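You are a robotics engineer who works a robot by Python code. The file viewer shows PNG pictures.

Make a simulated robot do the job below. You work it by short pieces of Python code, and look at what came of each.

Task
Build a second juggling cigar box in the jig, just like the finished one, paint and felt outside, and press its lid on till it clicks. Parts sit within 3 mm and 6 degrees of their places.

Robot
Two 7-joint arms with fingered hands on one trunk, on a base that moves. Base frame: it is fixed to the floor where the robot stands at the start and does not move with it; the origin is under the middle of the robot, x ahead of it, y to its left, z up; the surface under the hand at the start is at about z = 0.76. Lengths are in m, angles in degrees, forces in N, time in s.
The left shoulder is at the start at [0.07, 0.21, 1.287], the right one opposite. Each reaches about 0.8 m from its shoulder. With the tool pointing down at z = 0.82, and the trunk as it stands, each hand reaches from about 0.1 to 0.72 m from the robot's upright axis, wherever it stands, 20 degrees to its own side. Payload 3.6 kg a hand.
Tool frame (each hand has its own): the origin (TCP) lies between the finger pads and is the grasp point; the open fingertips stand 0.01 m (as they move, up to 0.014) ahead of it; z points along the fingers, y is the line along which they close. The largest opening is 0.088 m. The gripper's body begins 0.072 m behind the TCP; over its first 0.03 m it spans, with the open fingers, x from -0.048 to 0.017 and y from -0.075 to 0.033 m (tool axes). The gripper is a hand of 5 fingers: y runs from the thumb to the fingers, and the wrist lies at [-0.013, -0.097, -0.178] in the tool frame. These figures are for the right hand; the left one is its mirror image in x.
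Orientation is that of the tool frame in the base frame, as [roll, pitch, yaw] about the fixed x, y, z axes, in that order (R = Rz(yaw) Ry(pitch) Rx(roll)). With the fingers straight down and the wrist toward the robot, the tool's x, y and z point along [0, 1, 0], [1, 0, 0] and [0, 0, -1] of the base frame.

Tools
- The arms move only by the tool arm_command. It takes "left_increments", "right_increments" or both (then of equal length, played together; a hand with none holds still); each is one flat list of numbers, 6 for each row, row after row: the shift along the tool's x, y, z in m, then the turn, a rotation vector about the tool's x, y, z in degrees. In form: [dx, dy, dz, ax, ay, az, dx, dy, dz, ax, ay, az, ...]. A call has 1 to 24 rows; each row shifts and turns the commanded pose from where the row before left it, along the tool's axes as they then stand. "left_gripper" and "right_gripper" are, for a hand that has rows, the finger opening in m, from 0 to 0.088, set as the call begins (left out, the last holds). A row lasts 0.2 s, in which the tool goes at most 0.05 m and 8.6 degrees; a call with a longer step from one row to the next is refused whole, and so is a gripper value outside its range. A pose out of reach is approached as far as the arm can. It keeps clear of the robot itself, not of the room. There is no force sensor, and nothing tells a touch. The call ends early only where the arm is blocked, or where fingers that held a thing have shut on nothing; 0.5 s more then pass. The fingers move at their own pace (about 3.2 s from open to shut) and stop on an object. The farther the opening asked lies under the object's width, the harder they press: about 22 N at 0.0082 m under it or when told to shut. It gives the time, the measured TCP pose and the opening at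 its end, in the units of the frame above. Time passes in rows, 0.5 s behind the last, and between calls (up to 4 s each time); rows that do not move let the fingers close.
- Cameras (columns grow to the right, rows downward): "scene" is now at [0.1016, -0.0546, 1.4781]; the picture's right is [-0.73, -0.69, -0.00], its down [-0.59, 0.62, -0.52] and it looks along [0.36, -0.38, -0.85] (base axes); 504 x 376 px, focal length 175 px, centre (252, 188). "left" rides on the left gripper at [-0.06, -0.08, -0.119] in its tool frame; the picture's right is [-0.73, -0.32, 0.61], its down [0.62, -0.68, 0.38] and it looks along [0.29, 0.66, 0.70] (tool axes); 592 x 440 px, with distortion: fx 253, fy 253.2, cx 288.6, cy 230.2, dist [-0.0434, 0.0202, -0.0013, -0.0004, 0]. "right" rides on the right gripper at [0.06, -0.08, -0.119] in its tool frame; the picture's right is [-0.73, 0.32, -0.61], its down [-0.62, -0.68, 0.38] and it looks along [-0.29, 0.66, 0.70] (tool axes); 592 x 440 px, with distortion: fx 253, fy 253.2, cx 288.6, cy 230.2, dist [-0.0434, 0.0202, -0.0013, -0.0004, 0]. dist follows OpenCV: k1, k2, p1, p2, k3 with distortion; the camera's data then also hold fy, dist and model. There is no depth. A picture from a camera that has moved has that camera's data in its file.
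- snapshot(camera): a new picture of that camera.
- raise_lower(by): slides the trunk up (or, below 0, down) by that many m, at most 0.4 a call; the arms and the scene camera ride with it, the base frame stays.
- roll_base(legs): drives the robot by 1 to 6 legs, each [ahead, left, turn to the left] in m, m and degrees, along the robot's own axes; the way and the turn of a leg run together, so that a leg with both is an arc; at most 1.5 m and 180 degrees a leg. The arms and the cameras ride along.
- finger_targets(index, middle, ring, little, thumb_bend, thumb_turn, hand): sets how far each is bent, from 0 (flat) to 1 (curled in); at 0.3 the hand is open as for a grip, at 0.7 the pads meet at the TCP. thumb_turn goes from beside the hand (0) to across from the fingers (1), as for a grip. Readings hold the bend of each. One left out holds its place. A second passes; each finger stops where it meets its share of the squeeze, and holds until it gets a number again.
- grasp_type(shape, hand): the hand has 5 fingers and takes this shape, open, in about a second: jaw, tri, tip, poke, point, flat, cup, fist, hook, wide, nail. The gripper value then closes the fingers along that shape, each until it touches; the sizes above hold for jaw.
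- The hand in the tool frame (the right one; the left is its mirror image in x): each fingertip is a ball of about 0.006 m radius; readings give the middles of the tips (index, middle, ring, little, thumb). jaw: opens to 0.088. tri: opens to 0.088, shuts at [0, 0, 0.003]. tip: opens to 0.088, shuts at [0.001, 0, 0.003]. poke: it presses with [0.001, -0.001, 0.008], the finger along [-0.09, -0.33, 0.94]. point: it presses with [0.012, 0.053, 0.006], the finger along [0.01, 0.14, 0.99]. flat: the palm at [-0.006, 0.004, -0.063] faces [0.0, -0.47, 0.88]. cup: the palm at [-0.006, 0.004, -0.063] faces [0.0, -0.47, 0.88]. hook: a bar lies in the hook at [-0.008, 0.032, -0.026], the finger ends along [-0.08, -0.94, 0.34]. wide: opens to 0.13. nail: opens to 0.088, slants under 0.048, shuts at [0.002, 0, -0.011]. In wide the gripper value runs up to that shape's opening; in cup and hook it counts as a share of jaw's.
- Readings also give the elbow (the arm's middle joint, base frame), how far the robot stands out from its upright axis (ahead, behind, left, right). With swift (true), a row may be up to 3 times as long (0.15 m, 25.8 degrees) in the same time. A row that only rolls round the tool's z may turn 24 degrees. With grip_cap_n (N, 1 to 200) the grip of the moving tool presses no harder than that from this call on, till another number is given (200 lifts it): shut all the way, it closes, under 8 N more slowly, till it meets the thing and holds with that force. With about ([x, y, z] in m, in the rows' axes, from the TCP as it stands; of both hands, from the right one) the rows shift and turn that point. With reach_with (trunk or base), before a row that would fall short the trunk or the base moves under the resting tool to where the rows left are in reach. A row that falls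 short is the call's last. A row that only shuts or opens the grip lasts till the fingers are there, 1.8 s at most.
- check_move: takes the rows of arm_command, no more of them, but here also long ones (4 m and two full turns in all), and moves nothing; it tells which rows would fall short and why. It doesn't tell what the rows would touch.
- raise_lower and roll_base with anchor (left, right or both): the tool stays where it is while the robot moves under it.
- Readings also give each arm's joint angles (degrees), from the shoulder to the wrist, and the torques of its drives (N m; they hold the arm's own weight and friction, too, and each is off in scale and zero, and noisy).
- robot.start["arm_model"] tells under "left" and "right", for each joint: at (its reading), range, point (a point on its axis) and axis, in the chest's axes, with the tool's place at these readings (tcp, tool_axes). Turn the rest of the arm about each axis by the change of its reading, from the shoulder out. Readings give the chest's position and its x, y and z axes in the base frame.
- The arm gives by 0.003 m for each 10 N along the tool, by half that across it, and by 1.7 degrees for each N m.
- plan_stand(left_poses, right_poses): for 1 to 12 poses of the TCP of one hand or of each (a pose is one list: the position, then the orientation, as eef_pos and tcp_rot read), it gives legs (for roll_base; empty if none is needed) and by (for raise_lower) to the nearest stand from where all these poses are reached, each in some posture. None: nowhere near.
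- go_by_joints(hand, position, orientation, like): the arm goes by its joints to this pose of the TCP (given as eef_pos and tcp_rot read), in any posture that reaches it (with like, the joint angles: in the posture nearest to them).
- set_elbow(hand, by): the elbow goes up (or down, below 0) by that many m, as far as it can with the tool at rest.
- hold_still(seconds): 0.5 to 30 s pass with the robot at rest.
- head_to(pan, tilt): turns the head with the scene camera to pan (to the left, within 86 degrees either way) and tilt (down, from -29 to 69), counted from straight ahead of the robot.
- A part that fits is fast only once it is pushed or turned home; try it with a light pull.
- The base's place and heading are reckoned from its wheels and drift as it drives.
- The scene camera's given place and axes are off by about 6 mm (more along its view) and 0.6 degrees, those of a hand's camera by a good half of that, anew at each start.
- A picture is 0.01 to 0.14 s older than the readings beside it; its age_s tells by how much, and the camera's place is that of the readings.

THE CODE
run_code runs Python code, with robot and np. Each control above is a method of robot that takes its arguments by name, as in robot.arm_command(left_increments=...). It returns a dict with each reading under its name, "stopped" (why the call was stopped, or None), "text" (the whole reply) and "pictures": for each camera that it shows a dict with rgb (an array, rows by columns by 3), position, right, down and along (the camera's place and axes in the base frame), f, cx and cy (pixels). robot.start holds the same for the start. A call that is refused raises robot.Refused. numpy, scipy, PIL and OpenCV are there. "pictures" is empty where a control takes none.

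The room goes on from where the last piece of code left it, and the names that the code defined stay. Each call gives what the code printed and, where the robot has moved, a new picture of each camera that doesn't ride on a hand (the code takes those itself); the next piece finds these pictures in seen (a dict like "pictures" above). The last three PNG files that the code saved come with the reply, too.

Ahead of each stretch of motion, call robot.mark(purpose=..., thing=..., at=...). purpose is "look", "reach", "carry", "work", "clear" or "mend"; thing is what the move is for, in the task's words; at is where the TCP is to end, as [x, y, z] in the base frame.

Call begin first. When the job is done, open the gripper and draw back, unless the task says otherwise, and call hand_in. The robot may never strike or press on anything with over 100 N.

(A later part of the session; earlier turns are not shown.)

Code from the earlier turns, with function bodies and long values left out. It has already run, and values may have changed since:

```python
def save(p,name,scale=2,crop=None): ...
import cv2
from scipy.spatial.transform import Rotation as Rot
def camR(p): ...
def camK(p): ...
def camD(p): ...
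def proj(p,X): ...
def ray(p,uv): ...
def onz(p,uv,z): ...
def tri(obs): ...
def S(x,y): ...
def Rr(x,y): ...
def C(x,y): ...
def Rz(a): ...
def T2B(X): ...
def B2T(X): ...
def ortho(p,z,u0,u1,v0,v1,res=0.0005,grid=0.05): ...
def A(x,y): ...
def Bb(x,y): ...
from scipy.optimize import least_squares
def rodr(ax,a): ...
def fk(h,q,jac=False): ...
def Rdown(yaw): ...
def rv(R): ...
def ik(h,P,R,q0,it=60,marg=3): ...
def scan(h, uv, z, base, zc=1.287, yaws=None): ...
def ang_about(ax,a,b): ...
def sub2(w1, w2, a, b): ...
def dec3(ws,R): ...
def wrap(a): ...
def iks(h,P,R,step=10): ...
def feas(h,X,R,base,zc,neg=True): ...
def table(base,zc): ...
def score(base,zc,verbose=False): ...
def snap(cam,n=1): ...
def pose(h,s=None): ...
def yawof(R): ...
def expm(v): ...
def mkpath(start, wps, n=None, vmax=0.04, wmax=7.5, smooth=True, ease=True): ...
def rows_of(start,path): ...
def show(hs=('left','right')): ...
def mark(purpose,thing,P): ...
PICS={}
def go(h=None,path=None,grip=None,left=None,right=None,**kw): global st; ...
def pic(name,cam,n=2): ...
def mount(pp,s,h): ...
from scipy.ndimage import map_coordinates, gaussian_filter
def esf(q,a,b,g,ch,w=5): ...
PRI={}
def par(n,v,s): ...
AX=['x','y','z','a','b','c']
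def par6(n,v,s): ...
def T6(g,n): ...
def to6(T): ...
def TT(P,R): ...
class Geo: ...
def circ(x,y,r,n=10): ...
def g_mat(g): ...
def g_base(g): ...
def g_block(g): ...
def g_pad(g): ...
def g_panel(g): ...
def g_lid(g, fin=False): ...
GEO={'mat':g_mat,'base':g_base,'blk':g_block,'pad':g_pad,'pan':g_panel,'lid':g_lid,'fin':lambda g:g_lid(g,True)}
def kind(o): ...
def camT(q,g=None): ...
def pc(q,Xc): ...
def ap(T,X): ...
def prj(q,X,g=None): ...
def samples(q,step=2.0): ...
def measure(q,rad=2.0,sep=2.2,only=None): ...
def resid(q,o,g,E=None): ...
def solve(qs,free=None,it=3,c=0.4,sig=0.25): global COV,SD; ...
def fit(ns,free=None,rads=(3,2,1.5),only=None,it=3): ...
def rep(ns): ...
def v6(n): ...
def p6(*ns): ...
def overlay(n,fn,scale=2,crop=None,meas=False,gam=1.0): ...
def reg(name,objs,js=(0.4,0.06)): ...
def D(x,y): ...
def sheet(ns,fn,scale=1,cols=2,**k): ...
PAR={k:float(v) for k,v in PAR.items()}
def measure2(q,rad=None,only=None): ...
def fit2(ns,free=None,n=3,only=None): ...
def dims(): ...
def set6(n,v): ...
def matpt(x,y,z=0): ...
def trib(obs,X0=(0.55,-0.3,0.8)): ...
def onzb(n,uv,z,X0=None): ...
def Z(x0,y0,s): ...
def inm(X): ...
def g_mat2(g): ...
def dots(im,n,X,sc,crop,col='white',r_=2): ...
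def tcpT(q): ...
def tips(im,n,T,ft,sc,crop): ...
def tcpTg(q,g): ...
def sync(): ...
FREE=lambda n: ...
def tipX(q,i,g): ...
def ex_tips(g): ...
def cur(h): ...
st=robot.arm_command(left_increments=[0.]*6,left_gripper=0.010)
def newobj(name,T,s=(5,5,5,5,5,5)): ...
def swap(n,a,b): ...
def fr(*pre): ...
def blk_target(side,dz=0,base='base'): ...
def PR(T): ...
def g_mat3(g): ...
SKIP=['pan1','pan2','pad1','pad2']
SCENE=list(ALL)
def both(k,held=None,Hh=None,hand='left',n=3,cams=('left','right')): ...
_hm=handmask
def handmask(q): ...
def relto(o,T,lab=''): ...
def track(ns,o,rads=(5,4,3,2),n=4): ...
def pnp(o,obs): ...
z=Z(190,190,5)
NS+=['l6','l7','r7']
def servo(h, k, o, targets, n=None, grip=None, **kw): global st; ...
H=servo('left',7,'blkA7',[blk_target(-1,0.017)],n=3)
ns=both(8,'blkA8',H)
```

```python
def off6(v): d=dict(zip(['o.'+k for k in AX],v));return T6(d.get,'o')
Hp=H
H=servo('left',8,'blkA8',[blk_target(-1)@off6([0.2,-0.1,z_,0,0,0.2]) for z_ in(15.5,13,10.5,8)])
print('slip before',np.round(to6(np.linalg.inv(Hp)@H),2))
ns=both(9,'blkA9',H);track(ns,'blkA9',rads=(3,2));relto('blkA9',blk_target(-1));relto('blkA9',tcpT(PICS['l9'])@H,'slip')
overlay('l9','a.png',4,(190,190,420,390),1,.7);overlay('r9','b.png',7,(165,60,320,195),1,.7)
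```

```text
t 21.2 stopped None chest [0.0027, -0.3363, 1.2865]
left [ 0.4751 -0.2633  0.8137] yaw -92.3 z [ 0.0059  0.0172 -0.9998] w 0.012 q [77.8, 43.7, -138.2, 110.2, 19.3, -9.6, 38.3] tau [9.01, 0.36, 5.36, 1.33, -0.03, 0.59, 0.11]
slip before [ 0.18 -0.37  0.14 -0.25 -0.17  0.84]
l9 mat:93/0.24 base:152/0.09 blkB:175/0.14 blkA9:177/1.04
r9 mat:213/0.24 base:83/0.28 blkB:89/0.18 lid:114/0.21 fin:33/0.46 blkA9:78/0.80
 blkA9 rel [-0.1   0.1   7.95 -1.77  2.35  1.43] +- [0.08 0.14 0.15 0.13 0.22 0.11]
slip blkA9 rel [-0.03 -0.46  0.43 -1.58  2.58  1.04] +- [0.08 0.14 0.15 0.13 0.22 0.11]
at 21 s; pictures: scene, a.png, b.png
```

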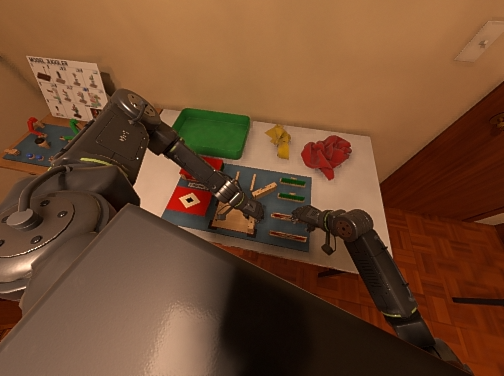

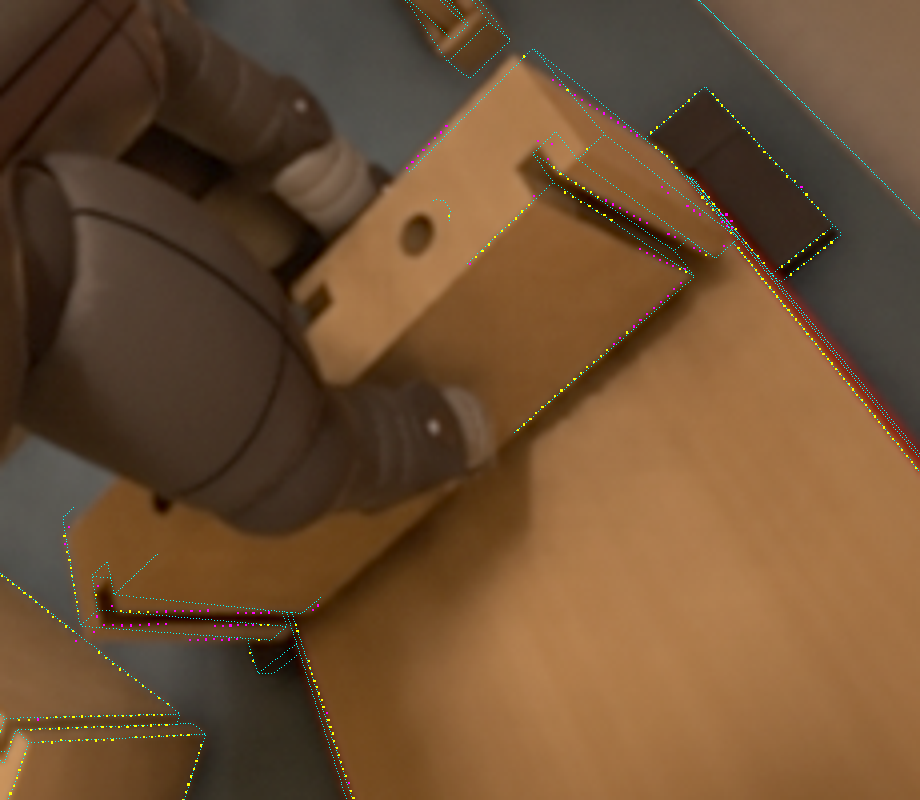

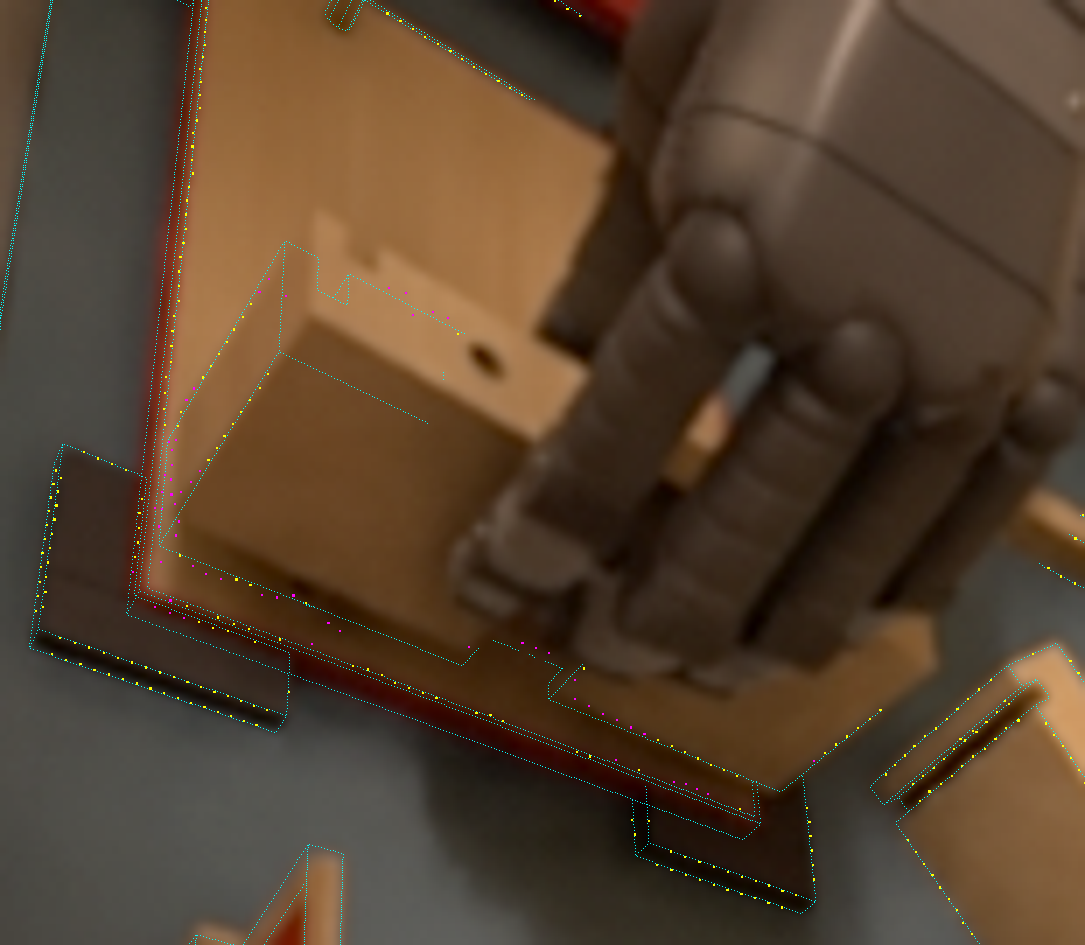

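```python
from scipy.ndimage import distance_transform_edt
def dts(q):
    if 'dt' in q: return q['dt']
    y=cv2.cvtColor((255*(q['f32']/255)**0.7).astype(np.float32),cv2.COLOR_RGB2YCrCb)
    gx=np.stack([gaussian_filter(y[...,i],.8,order=(0,1)) for i in range(3)],-1);gy=np.stack([gaussian_filter(y[...,i],.8,order=(1,0)) for i in range(3)],-1)
    a,b,c_=(gx*gx).sum(-1),(gx*gy).sum(-1),(gy*gy).sum(-1);th=.5*np.arctan2(2*b,a-c_);M=np.sqrt(a+c_)
    Y,X=np.mgrid[:M.shape[0],:M.shape[1]]
    e=(M>2.0)&(M>=map_coordinates(M,[Y+np.sin(th),X+np.cos(th)],order=1))&(M>=map_coordinates(M,[Y-np.sin(th),X-np.cos(th)],order=1))
    q['dt']=np.stack([distance_transform_edt(~(e&(abs(np.cos(th-k*np.pi/12))>np.cos(np.radians(20))))) for k in range(12)]).astype(np.float32);return q['dt']
def search(ns,o,sd=(3,3,3,4,4,4),N=1500,its=10,piv=None,seed=0):
    rng=np.random.default_rng(seed);E=np.array(GEO[kind(o)](PAR.get).E);T0=T6(PAR.get,o);dat=[]
    piv=np.array(piv if piv is not None else (0,0,0 if kind(o)=='lid' else 25))/1000
    for n in ns:
        q=PICS[n];s=samples(q,4).get(o)
        if s is None: continue
        k=s['w']>0;X=(E[s['ei'],0:3]+(E[s['ei'],3:6]-E[s['ei'],0:3])*s['t'][:,None])[k]/1000
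        b=np.round(np.arctan2(s['n'][k,1],s['n'][k,0])/(np.pi/12)).astype(int)%12
        dat.append((q,X-piv,b,np.linalg.inv(camT(q))@T0,dts(q)))
    mu=np.zeros(6);C=np.diag(np.array(sd,float)**2)
    for it in range(its):
        V=rng.multivariate_normal(mu,C,N);V[0]=mu;Rs=Rot.from_rotvec(np.radians(V[:,3:])).as_matrix();cost=np.zeros(N);cap=max(2.5,7-it)
        for q,X,b,T,dt in dat:
            Y=(np.einsum('nij,mj->nmi',Rs,X)+piv+V[:,None,:3]/1000).reshape(-1,3);uv=np.round(pc(q,ap(T,Y))-.5).astype(int)
            cost+=np.minimum(dt[np.tile(b,N),uv[:,1].clip(0,439),uv[:,0].clip(0,591)],cap).reshape(N,-1).sum(1)
        el=V[np.argsort(cost)[:N//25]];C=(el-mu).T@(el-mu)/len(el)+np.eye(6)*.003;mu=el.mean(0)
    R=expm(np.radians(mu[3:]));set6(o,to6(T0@TT(piv+mu[:3]/1000-R@piv,R)));print('search',np.round(mu,1),'cost %.2f'%(cost.min()/sum(len(d[1]) for d in dat)))
search(ns,'blkA9');track(ns,'blkA9',rads=(2,));relto('blkA9',blk_target(-1));relto('blkA9',tcpT(PICS['l9'])@H,'slip')
def holes(o,side): print('hole mouths vs pegs',np.round(ap(np.linalg.inv(blk_target(side))@T6(PAR.get,o),np.array([[0,-.031,0],[0,.031,0]]))*1000-[[0,-31,0],[0,31,0]],2).tolist())
holes('blkA9',-1)
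overlay('l9','a.png',4,(190,190,420,390),1,.7);overlay('r9','b.png',7,(165,60,320,195),1,.7)
```

```text
search [-1.8  1.   1.4 -3.4 -1.8 -0.9] cost 0.34
l9 mat:90/0.23 base:150/0.08 blkB:173/0.13 blkA9:257/0.13
r9 mat:214/0.23 base:84/0.26 blkB:88/0.18 lid:114/0.20 fin:33/0.47 blkA9:92/0.14
 blkA9 rel [-0.84 -0.31  9.68 -5.06  0.28  0.59] +- [0.06 0.08 0.07 0.06 0.12 0.05]
slip blkA9 rel [-0.79 -0.88  2.19 -4.89  0.52  0.2 ] +- [0.06 0.08 0.07 0.06 0.12 0.05]
hole mouths vs pegs [[-0.51, -0.19, 12.41], [-1.17, -0.43, 6.95]]
at 21 s; pictures: a.png, b.png
```

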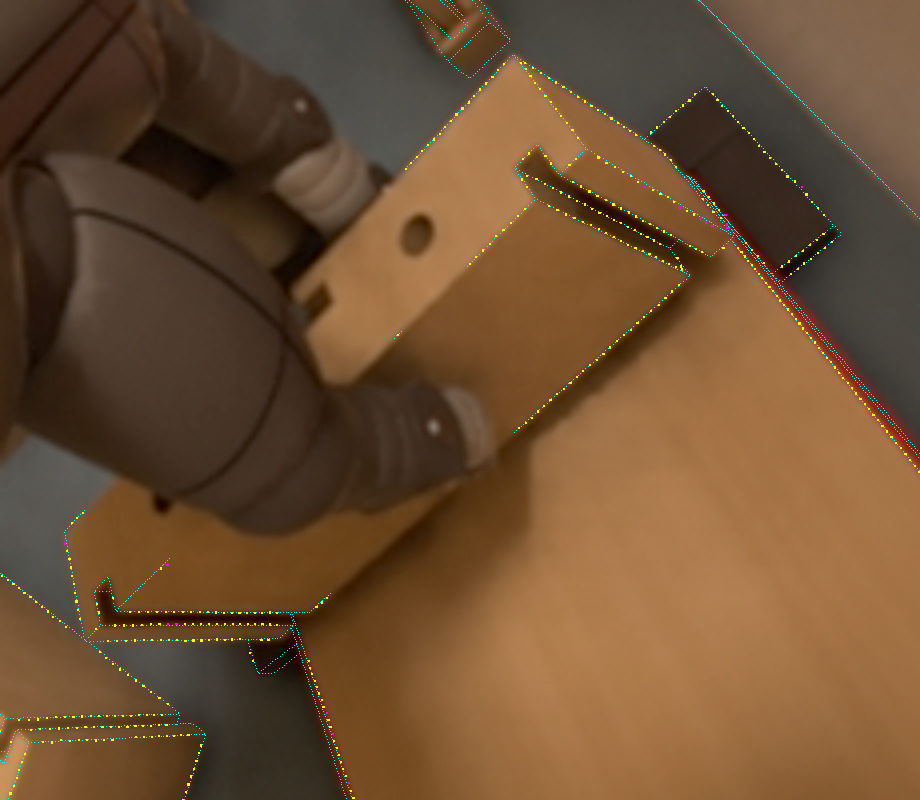

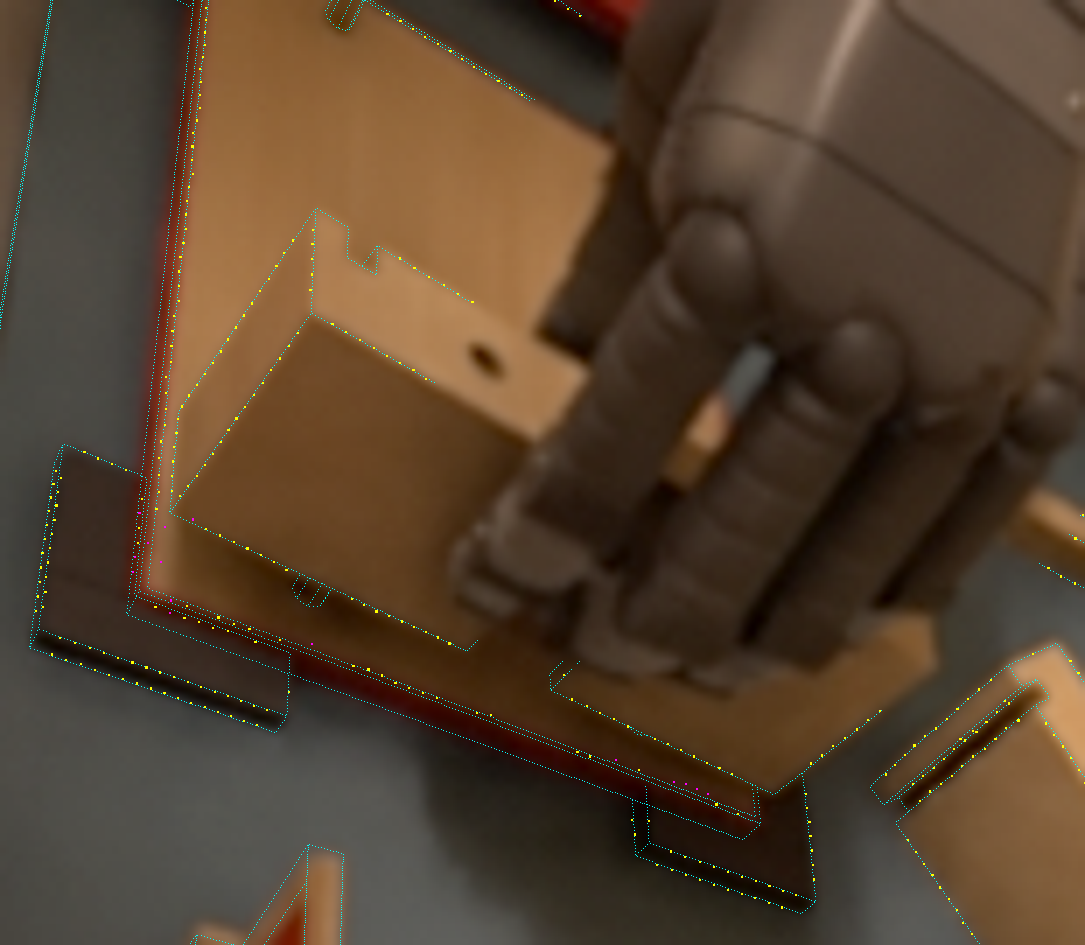

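```python
par('py',73.5,0);par('ph',12.5,0)
holes('blkA9',-1)
overlay('r3b','c.png',12,(180,120,285,190),0,.8)
B0=blk_target(-1)
H=servo('left',9,'blkA9',[B0@off6(v) for v in([0.1,-.2,9.8,-5,.2,.2],[-.2,-.1,9.8,-5,0,0],[-.2,0,9,-3.6,0,0],[-.1,0,8,-1.8,0,0],[0,0,6.5,0,0,0])])
ns=both(10,'blkA10',H);search(ns,'blkA10');track(ns,'blkA10',rads=(2,));relto('blkA10',B0);relto('blkA10',tcpT(PICS['l10'])@H,'slip');holes('blkA10',-1)
overlay('l10','a.png',4,(190,190,420,390),1,.7);overlay('r10','b.png',7,(165,60,320,195),1,.7)
```

```text
hole mouths vs pegs [[0.99, -0.19, 12.41], [0.33, -0.43, 6.95]]
t 22.8 stopped None chest [0.0027, -0.3364, 1.2865]
left [ 0.4729 -0.2639  0.8081] yaw -92.9 z [ 0.0951  0.016  -0.9953] w 0.012 q [72.2, 46.9, -132.6, 112.3, 13.0, -15.3, 36.3] tau [8.52, 1.95, 5.74, 2.13, -0.16, 0.46, 0.08]
search [ 0.  -0.3 -0.5  1.1 -0.3  0.5] cost 0.46
l10 mat:122/0.50 base:153/0.13 blkB:190/0.21 blkA10:253/0.11
r10 mat:214/0.22 base:62/0.23 blkB:90/0.17 lid:74/0.12 fin:58/0.36 blkA10:100/0.14
 blkA10 rel [ 0.76 -0.43  6.54  0.67 -0.13  0.17] +- [0.06 0.09 0.07 0.05 0.13 0.05]
slip blkA10 rel [ 0.12  0.05 -0.12  0.75 -0.32  0.31] +- [0.06 0.09 0.07 0.05 0.13 0.05]
hole mouths vs pegs [[0.85, -0.43, 6.18], [0.66, -0.44, 6.91]]
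at 23 s; pictures: scene, c.png, a.png, b.png
```

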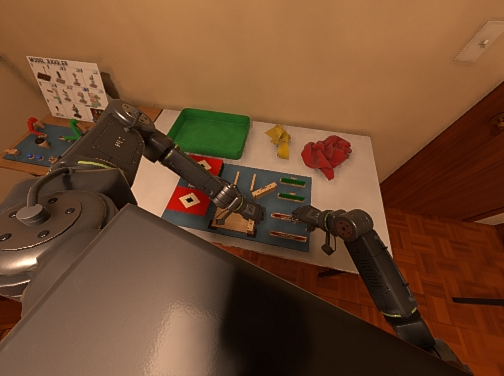

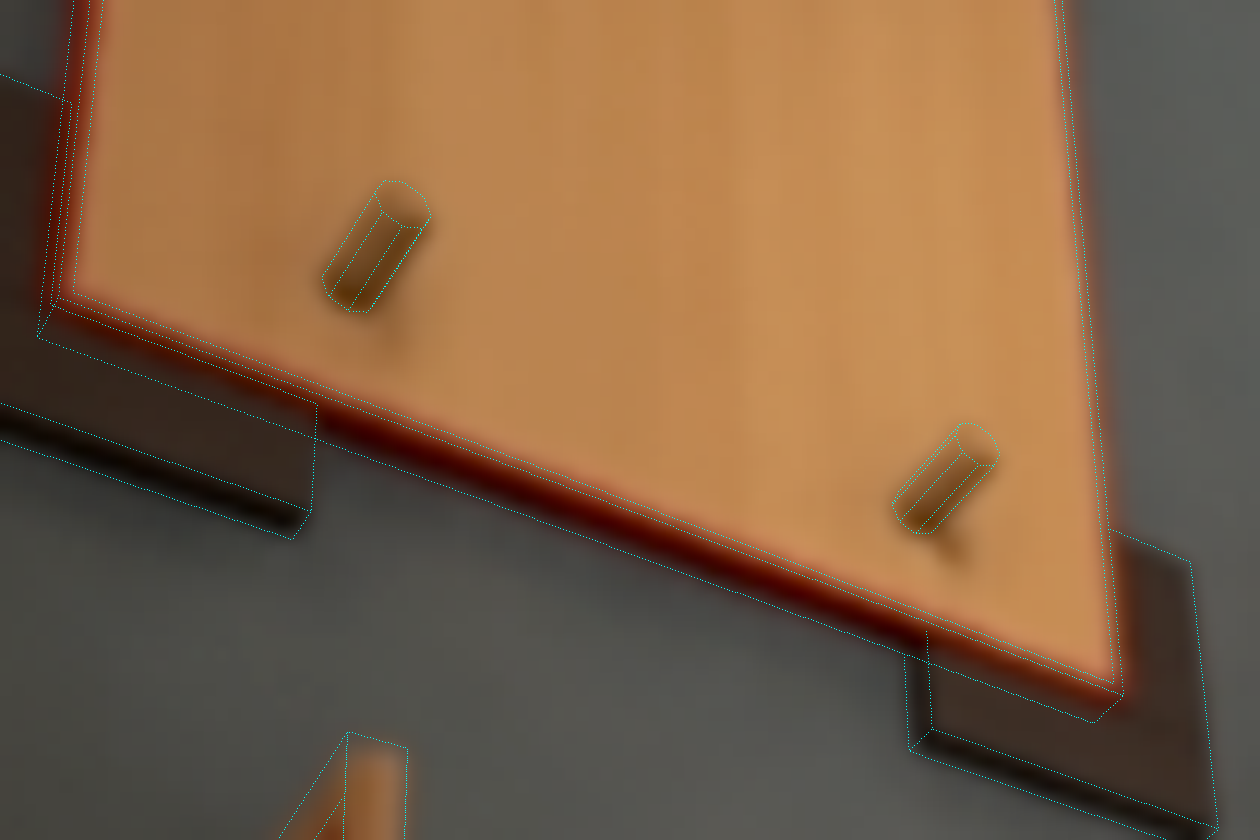

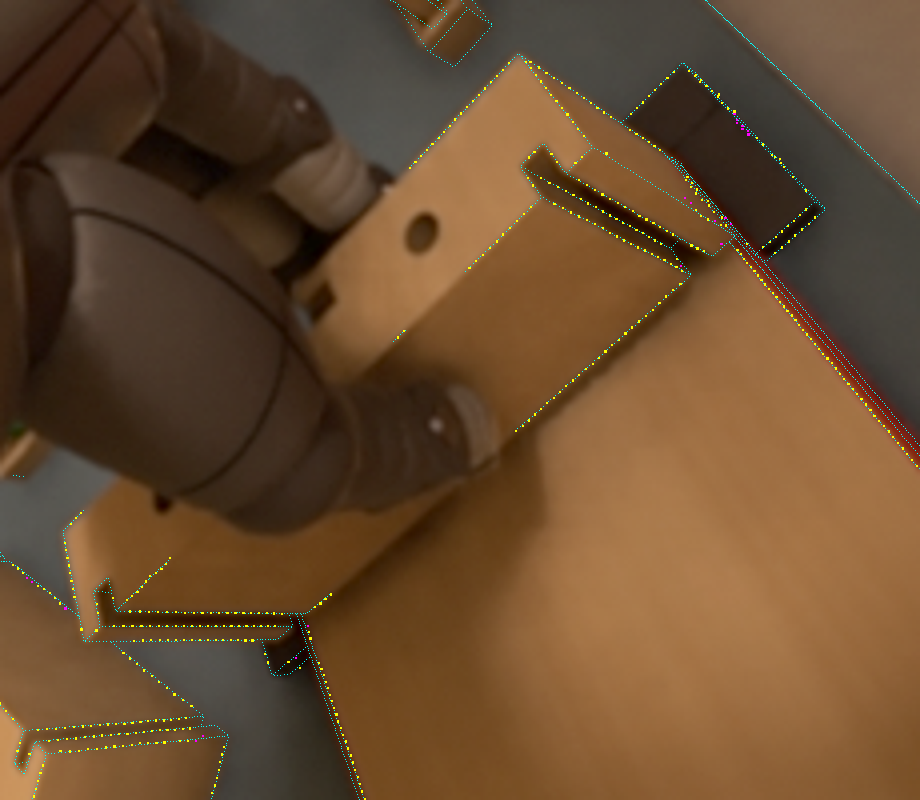

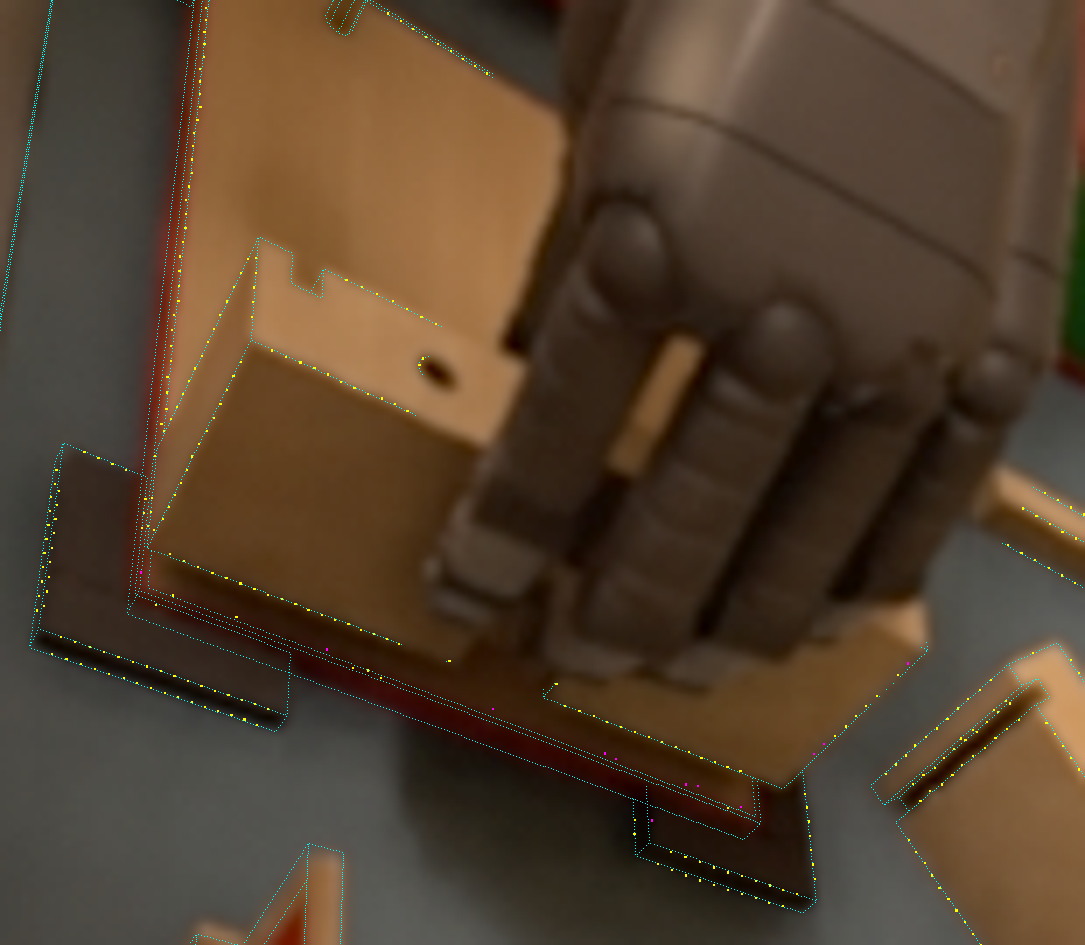

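```python
H=servo('left',10,'blkA10',[B0@off6([0.5,-.3,z_,0.2,0,0.1]) for z_ in(4.3,2,0,-1.5)])
ns=both(11,'blkA11',H);search(ns,'blkA11');track(ns,'blkA11',rads=(2,));relto('blkA11',B0);relto('blkA11',tcpT(PICS['l11'])@H,'slip');holes('blkA11',-1)
overlay('l11','a.png',4,(190,190,420,390),1,.7);overlay('r11','b.png',6,(165,60,320,195),1,.7)
```

```text
t 24.0 stopped None chest [0.0024, -0.3362, 1.2866]
left [ 0.4743 -0.263   0.803 ] yaw -92.8 z [ 0.0862  0.0131 -0.9962] w 0.0121 q [71.1, 46.4, -132.2, 110.5, 13.0, -14.0, 36.4] tau [7.63, 0.61, 4.2, 1.23, 0.03, 0.41, 0.06]
search [ 0.4  0.3  0.3 -0.  -0.4 -0.5] cost 0.42
l11 mat:97/0.47 base:148/0.13 blkB:184/0.19 blkA11:265/0.16
r11 mat:220/0.25 base:63/0.15 blkB:91/0.18 lid:83/0.17 fin:60/0.42 blkA11:91/0.20
 blkA11 rel [ 0.68 -0.52  0.2  -0.08  0.05 -0.58] +- [0.06 0.09 0.07 0.05 0.13 0.05]
slip blkA11 rel [ 0.06 -0.    0.84 -0.27  0.36 -0.78] +- [0.06 0.09 0.07 0.05 0.13 0.05]
hole mouths vs pegs [[0.37, -0.52, 0.24], [0.99, -0.52, 0.16]]
at 24 s; pictures: scene, a.png, b.png
```

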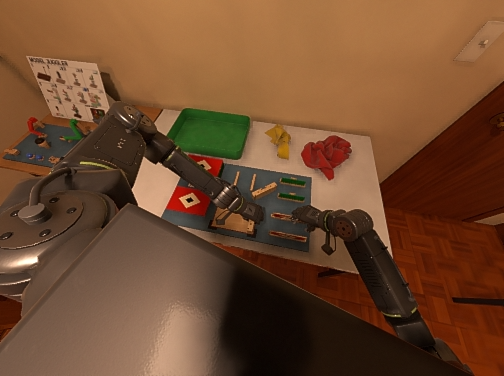

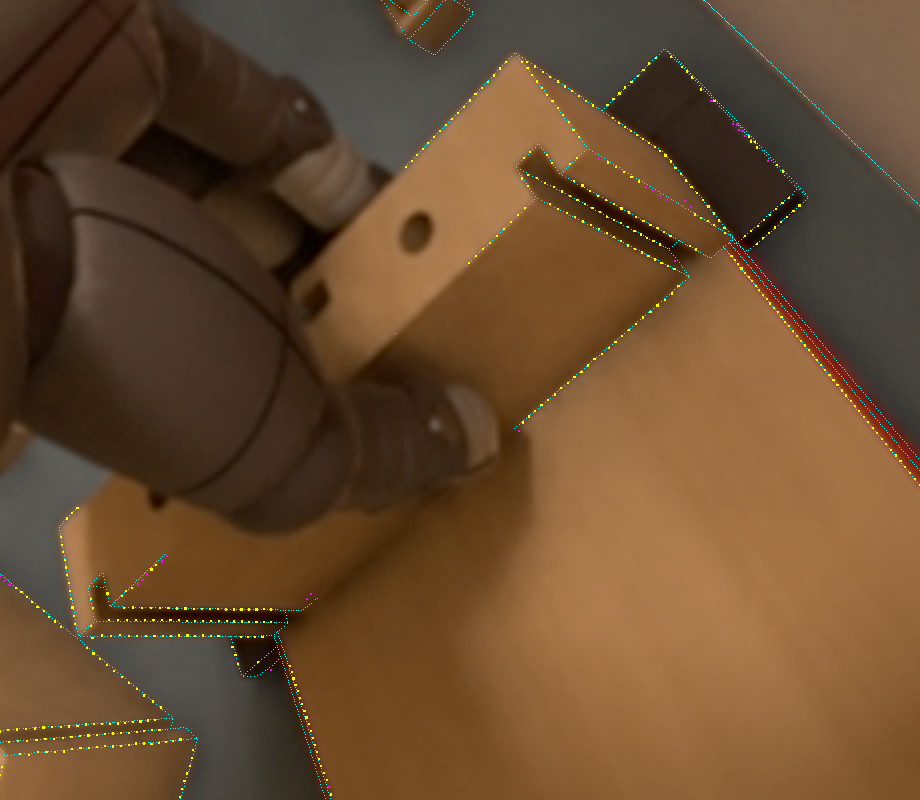

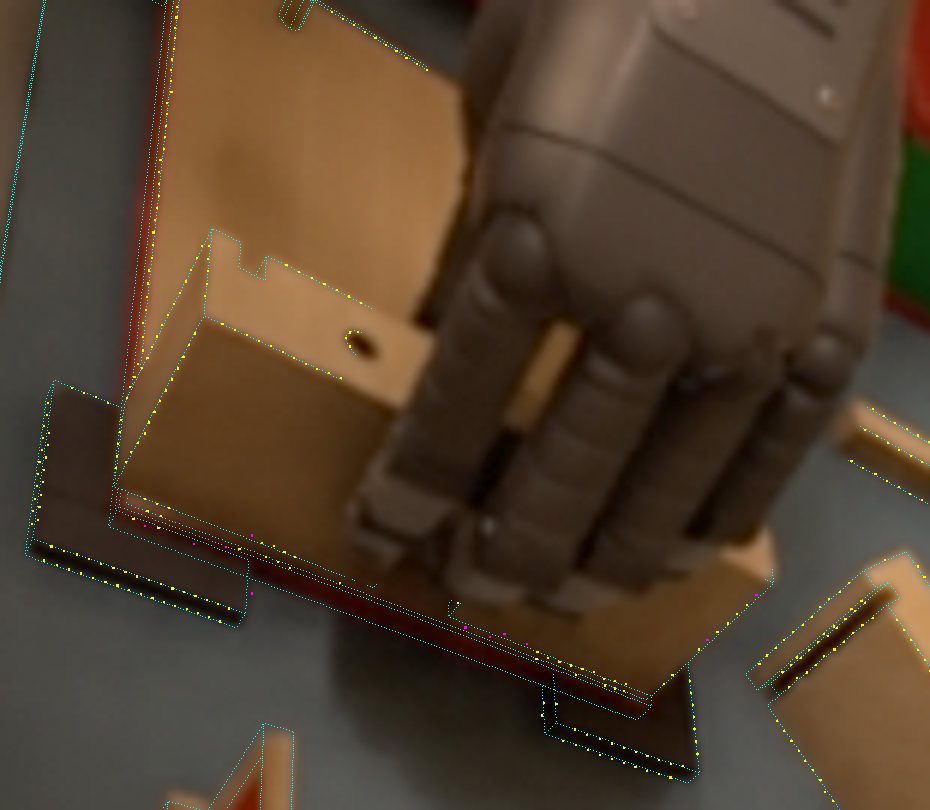

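```python
P0_,R0_=pose('left')
TB=T6(PAR.get,'blkB');yB=PAR['blkB.c']-180
RB=Rdown(yB);GB=ap(TB,[0,0,0.0425-0.011])[0]-0.016*RB[:,0]
mark('clear','first end block',P0_+[0,0,0.045])
st=robot.arm_command(left_increments=[0.]*6,left_gripper=0.038);show(['left']);print(st['left_fingertips'])
P0_,R0_=pose('left')
path=mkpath((P0_,R0_),[(P0_+[0,0,0.04],R0_),(P0_+[0.03,0,0.055],Rdown(-100)),(GB+[-0.015,0,0.055],Rdown(yB+4)),(GB+[0,0,0.033],RB)],vmax=0.03)
mark('reach','second end block',GB)
go('left',path);show(['left']);print(GB)
set6('blkA11',v6('blkA11'));newobj('blkR',T6(PAR.get,'blkA11'),(2,2,1,0,0,2));PAR['blkR.a']=PAR['blkR.b']=0;SCENE.append('blkR')
ns=both(12);track(ns,'blkR',rads=(3,2));relto('blkR',B0);holes('blkR',-1);p6('Jl12','Jr12')
overlay('l12','a.png',2,None,1,.8);overlay('r12','b.png',5,(165,30,370,220),1,.7)
```

```text
t 25.5 stopped None chest [0.0025, -0.3364, 1.2865]
left [ 0.4733 -0.2641  0.8011] yaw -92.8 z [ 0.0863  0.0149 -0.9962] w 0.0383 q [70.9, 46.4, -132.2, 110.4, 12.9, -14.0, 36.4] tau [9.29, 1.73, 5.6, 1.31, -0.1, 0.4, 0.09]
[[-0.0048, 0.0243, 0.0024], [0.0098, 0.0254, 0.0028], [0.0224, 0.0251, -0.0006], [0.0362, 0.027, -0.0111], [-0.0004, -0.026, 0.0015]]
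t 28.8 stopped None chest [0.0042, -0.3383, 1.2886]
left [ 0.6117 -0.2742  0.8334] yaw -140.0 z [ 0.0038  0.0009 -1.    ] w 0.0388 q [65.6, 30.9, -102.4, 63.0, 122.3, -65.3, -110.2] tau [12.72, 0.83, 6.38, 0.2, 0.3, -0.23, 0.11]
[ 0.6114 -0.2732  0.7991]
l12 mat:402/0.15 base:167/0.61 blkB:54/1.32 blkR:282/0.14
r12 mat:228/0.25 base:97/0.26 blkB:18/0.78 lid:190/0.22 fin:183/0.39 blkR:205/0.18
 blkR rel [ 0.55 -0.71  0.26  0.    0.   -0.37] +- [0.08 0.07 0.07 0.   0.   0.04]
hole mouths vs pegs [[0.34, -0.71, 0.26], [0.75, -0.71, 0.26]]
    Jl12 [ 0.71 -0.51 -0.29  0.02 -0.06 -0.04] +- [0.15 0.1  0.08 0.03 0.04 0.03]
    Jr12 [0.06 0.2  0.24 0.01 0.01 0.04] +- [0.22 0.14 0.24 0.02 0.03 0.02]
at 29 s; pictures: scene, a.png, b.png
```

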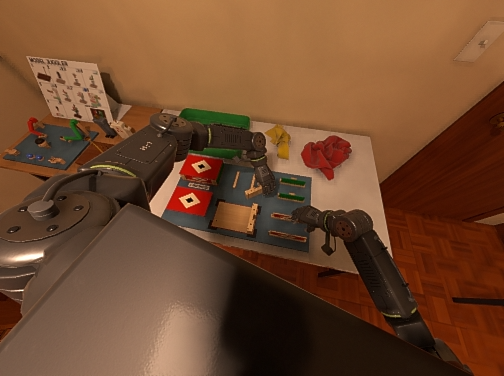

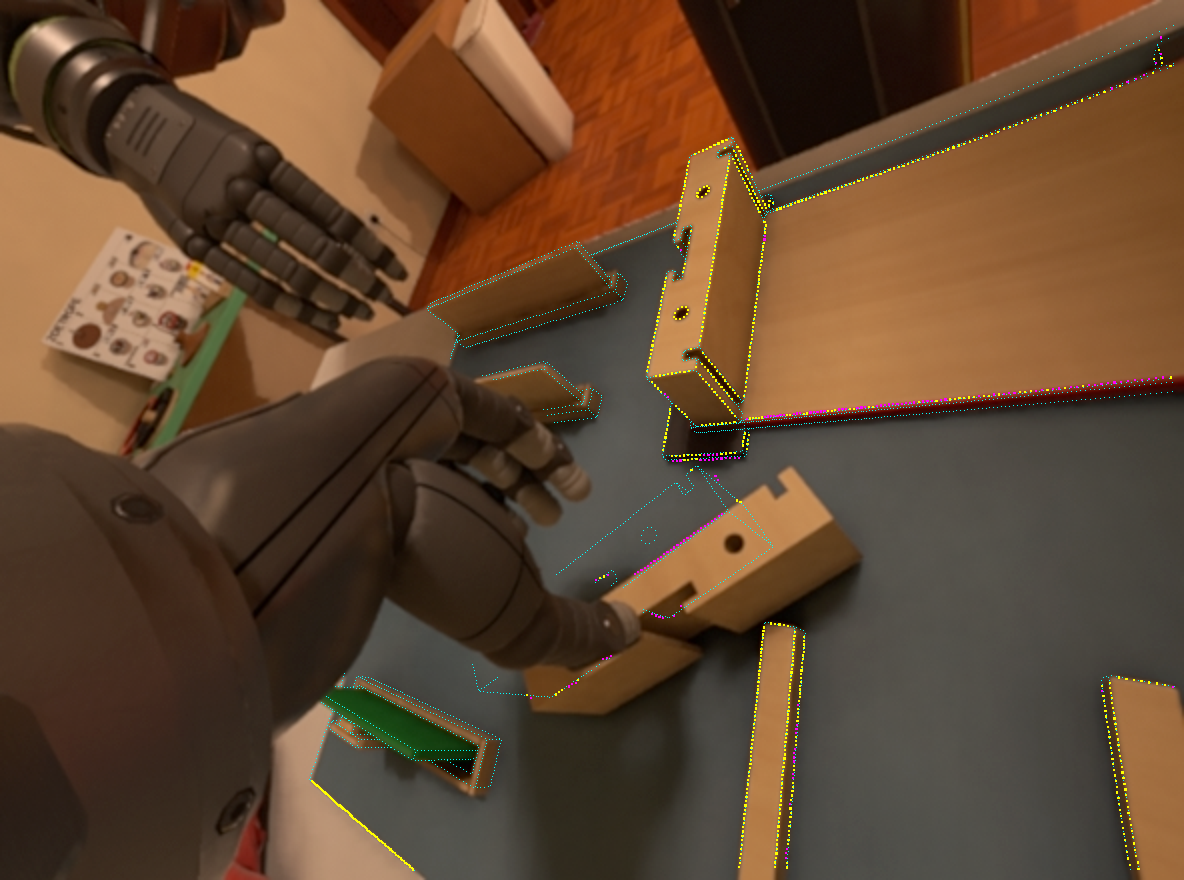

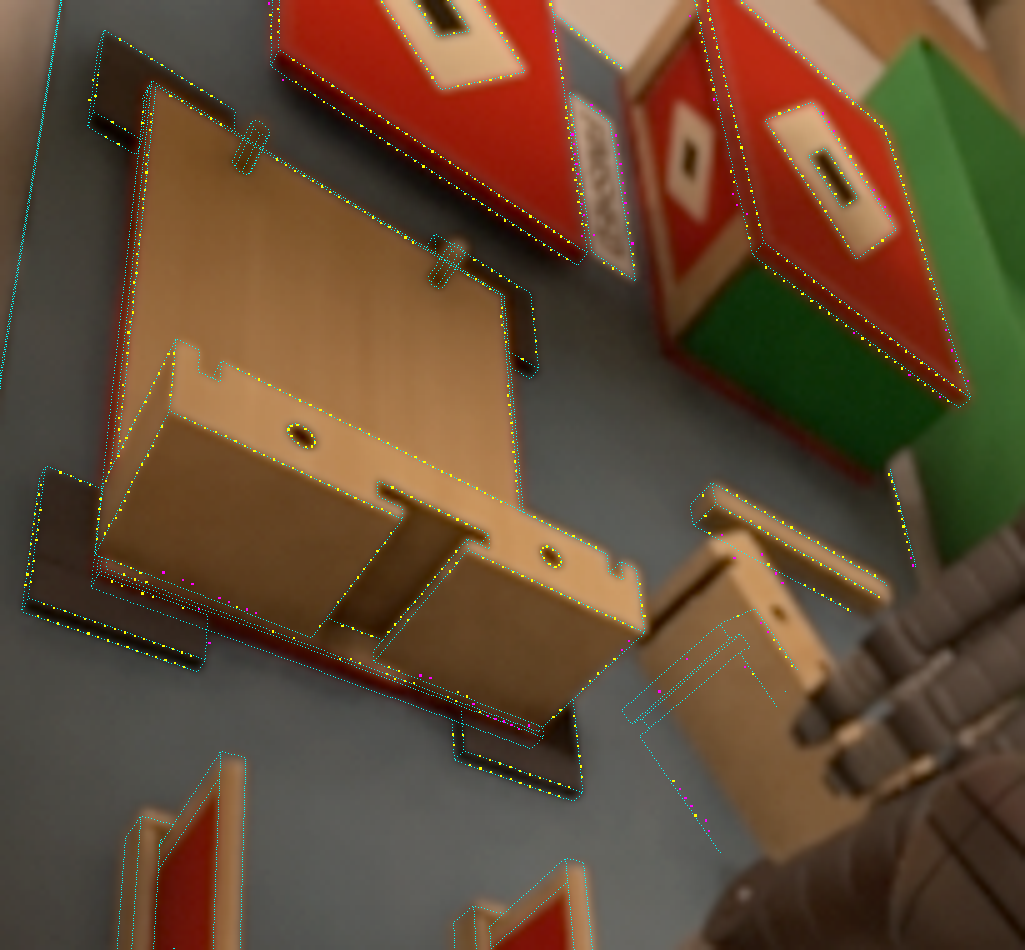

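```python
newobj('blkB2',T6(PAR.get,'blkB'))
for n in ns: swap(n,'blkB','blkB2')
SCENE[SCENE.index('blkB')]='blkB2'
z=Z(0,0,2)
for i in range(3): pnp('blkB2',[('l12',(-10.1,57.6,42.5),z(792,466)),('l12',(10.1,57.6,42.5),z(833,516)),('l12',(0,31,42.5),z(734,543)),('l12',(10.1,57.6,0),z(863,557)),('l12',(10.1,-57.6,0),z(603,715)),('l12',(10.1,-57.6,42.5),z(531,711))])
track(ns,['blkR','blkB2'],rads=(3,2));p6('blkB','blkB2');relto('blkR',B0)
for n in ns: PICS[n]['skip']=list(SKIP)
NS+=['l8','l11','l12','r12']
fit2(NS,FREE,3);sync();rep(NS[-6:]);p6('Mleft','Mright','mat','base','blkB2','Jl12');dims();relto('blkR',blk_target(-1))
overlay('l12','a.png',4,(200,50,460,380),1,.8);overlay('l12','b.png',6,(360,0,592,230),1,.8)
print(st['text'])
```

```text
pnp [-0.6 -0.3  0.2  0.6  0.1 -0.3  0.1 -0.  -0.4  0.2  0.4 -0.1]
pnp [-0.6 -0.3  0.2  0.6  0.1 -0.3  0.2 -0.  -0.4  0.2  0.4 -0.1]
pnp [-0.6 -0.3  0.2  0.6  0.1 -0.3  0.2 -0.  -0.4  0.2  0.4 -0.1]
l12 mat:401/0.14 base:167/0.52 blkB2:304/0.12 blkR:282/0.14
r12 mat:223/0.24 base:96/0.28 blkB2:82/0.19 lid:190/0.23 fin:183/0.39 blkR:201/0.16
    blkB [ 621.74 -285.47  767.62    0.      0.     40.1 ] +- [0 0 0 0 0 0]
   blkB2 [ 621.85 -256.01  767.7     0.03   -0.24   38.66] +- [0.07 0.07 0.09 0.09 0.1  0.05]
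 blkR rel [ 0.55 -0.77  0.26  0.    0.   -0.38] +- [0.07 0.07 0.07 0.   0.   0.04]
l7 mat:121/0.29 base:169/0.08 blkB:224/0.15 blkA7:260/0.11
r7 mat:205/0.18 base:112/0.16 blkB:86/0.20 lid:131/0.20 fin:18/0.51 blkA7:125/0.13
l8 mat:136/0.24 base:153/0.08 blkB:185/0.17 blkA8:254/0.11
l11 mat:96/0.29 base:152/0.08 blkB:183/0.20 blkA11:243/0.13
l12 mat:403/0.14 base:166/0.25 blkB2:301/0.10 blkR:237/0.12
r12 mat:216/0.24 base:107/0.27 blkB2:83/0.20 lid:188/0.20 fin:183/0.41 blkR:187/0.16
   Mleft [ 4.18  1.41 -5.34 -0.24  0.09 -0.09] +- [0.44 0.37 0.55 0.06 0.05 0.06]
  Mright [-0.94 -0.5   2.28  0.19  0.16 -0.03] +- [0.54 0.53 0.75 0.07 0.07 0.06]
     mat [ 485.42 -187.81  767.49    0.      0.      0.62] +- [0.29 0.29 0.65 0.   0.   0.08]
    base [ 485.41 -187.81  767.5     0.      0.      0.59] +- [0.29 0.33 0.66 0.   0.   0.09]
   blkB2 [ 621.91 -256.1   767.67    0.05   -0.22   38.63] +- [0.32 0.29 0.65 0.09 0.11 0.09]
    Jl12 [ 0.3  -0.27 -0.39  0.03 -0.02 -0.08] +- [0.38 0.4  0.37 0.04 0.05 0.04]
{'m_x0': -80.0, 'm_x1': 268.99, 'm_y0': -309.0, 'm_y1': 309.49, 's_y': 39.95, 's_yc': -0.1, 's_x0': 134.97, 's_x1': 224.81, 's_w': 4.92, 's_h': 11.49, 'j_a': 69.59, 'j_b': 99.68, 'j_w': 12.29, 'j_l': 36.77, 'j_h': 4.57, 'lb_x0': 104.52, 'lb_x1': 125.47, 'lb_y0': 154.62, 'lb_y1': 255.1, 'sp1_x': -39.17, 'sp2_x': 36.53, 'sf1_x': 133.15, 'sf2_x': 213.08, 'st_y': -219.65, 'sp_a': 6.3, 'sp_b': 73.43, 'sf_a': 9.74, 'sf_b': 59.06, 'st_h': 8.78, 'W': 56.79, 'L': 87.37, 'tb': 6.13, 'b_in': 1.18, 'hy': 31.02, 'py': 73.5, 'ph': 12.5, 'bt': 10.09, 'bl': 57.54, 'bh': 42.64, 'gy': 50.55, 'gw': 2.18, 'gd': 5.98, 'tn': 8.02, 'tk': 13.83, 'td0': 3.24, 'td1': 7.82, 'hx': -0.03, 'hr': 2.93, 'ft': 3.51, 'fl': 53.67, 'fh': 41.28, 'kn': 6.74, 'kk': 13.81, 'kd0': 4.02, 'kd1': 7.63, 'kz0': 0.0, 'kz1':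 41.9, 'pt': 2.25, 'pl': 68.91, 'pnh': 41.5, 'pr': 62.99, 'pd_a': 40.16, 'pd_b': 15.34, 'pe_a': 13.63, 'pe_b': 4.79, 'lW': 56.96, 'lL': 87.59, 'lt': 5.64, 'ld_a': 38.36, 'ld_b': 50.23, 'le_a': 14.39, 'le_b': 19.2, 'bias': 0.0, 'duleft': -0.46, 'dvleft': -0.4, 'duright': -0.65, 'dvright': -0.51, 'duscene': -0.51, 'dvscene': -0.51, 'tip_z': 4.22, 'tip_y': 0.8, 'thm_z': 4.49, 'thm_y': 0.33, 'thm_x': 0.68}
 blkR rel [ 0.24 -0.58 -0.06  0.    0.   -0.42] +- [0.31 0.28 0.65 0.   0.   0.09]
t: 28.8
left_eef_pos: [0.4728, -0.4752, 0.8334]
left_tcp_rot: [-179.8, -0.1, -71.0]
left_width: 0.0388
left_shape: jaw
left_bend: [0.52, 0.53, 0.53, 0.53, 0.53, 1.0]
left_fingertips: [[-0.0048, 0.0243, 0.0024], [0.0098, 0.0254, 0.0028], [0.0234, 0.0258, 0.0], [0.0362, 0.027, -0.0111], [-0.0004, -0.026, 0.0015]]
left_joint angles: [65.6, 30.9, -102.4, 63.0, 122.3, -65.3, -110.2]
left_joint torques: [12.72, 0.83, 6.38, 0.2, 0.3, -0.23, 0.11]
left_elbow: [0.4579, -0.2317, 1.1684]
right_eef_pos: [0.2815, -0.5793, 0.8694]
right_tcp_rot: [179.9, 0.2, 128.5]
right_width: 0.0351
right_shape: jaw
right_bend: [0.54, 0.54, 0.54, 0.55, 0.54, 1.0]
right_fingertips: [[0.005, 0.0234, 0.0028], [-0.0088, 0.0229, 0.0028], [-0.0225, 0.0241, -0.0007], [-0.0362, 0.0245, -0.0106], [-0.0003, -0.024, 0.0025]]
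right_joint angles: [9.0, 28.4, -39.2, 114.4, 44.8, -68.2, -28.3]
right_joint torques: [8.73, 2.13, 1.96, 4.12, 0.32, 0.62, 0.03]
right_elbow: [-0.0734, -0.6938, 1.0163]
left joints allow a turn about the tool's z of: [80.0, -60.0]
trunk travel left (down, up): [-0.823, 0.117]
robot x, y, heading: [0.0024, -0.3362, -34.0]
stands out: [0.59, 0.267, 0.414, 0.414]
chest position: [0.0042, -0.3383, 1.2886]
chest axes: [[0.8301, -0.5576, -0.0025], [0.5576, 0.8301, -0.0002], [0.0022, -0.0012, 1.0]]
head pan, tilt: [25.0, 60.1]
at 29 s; pictures: a.png, b.png
```

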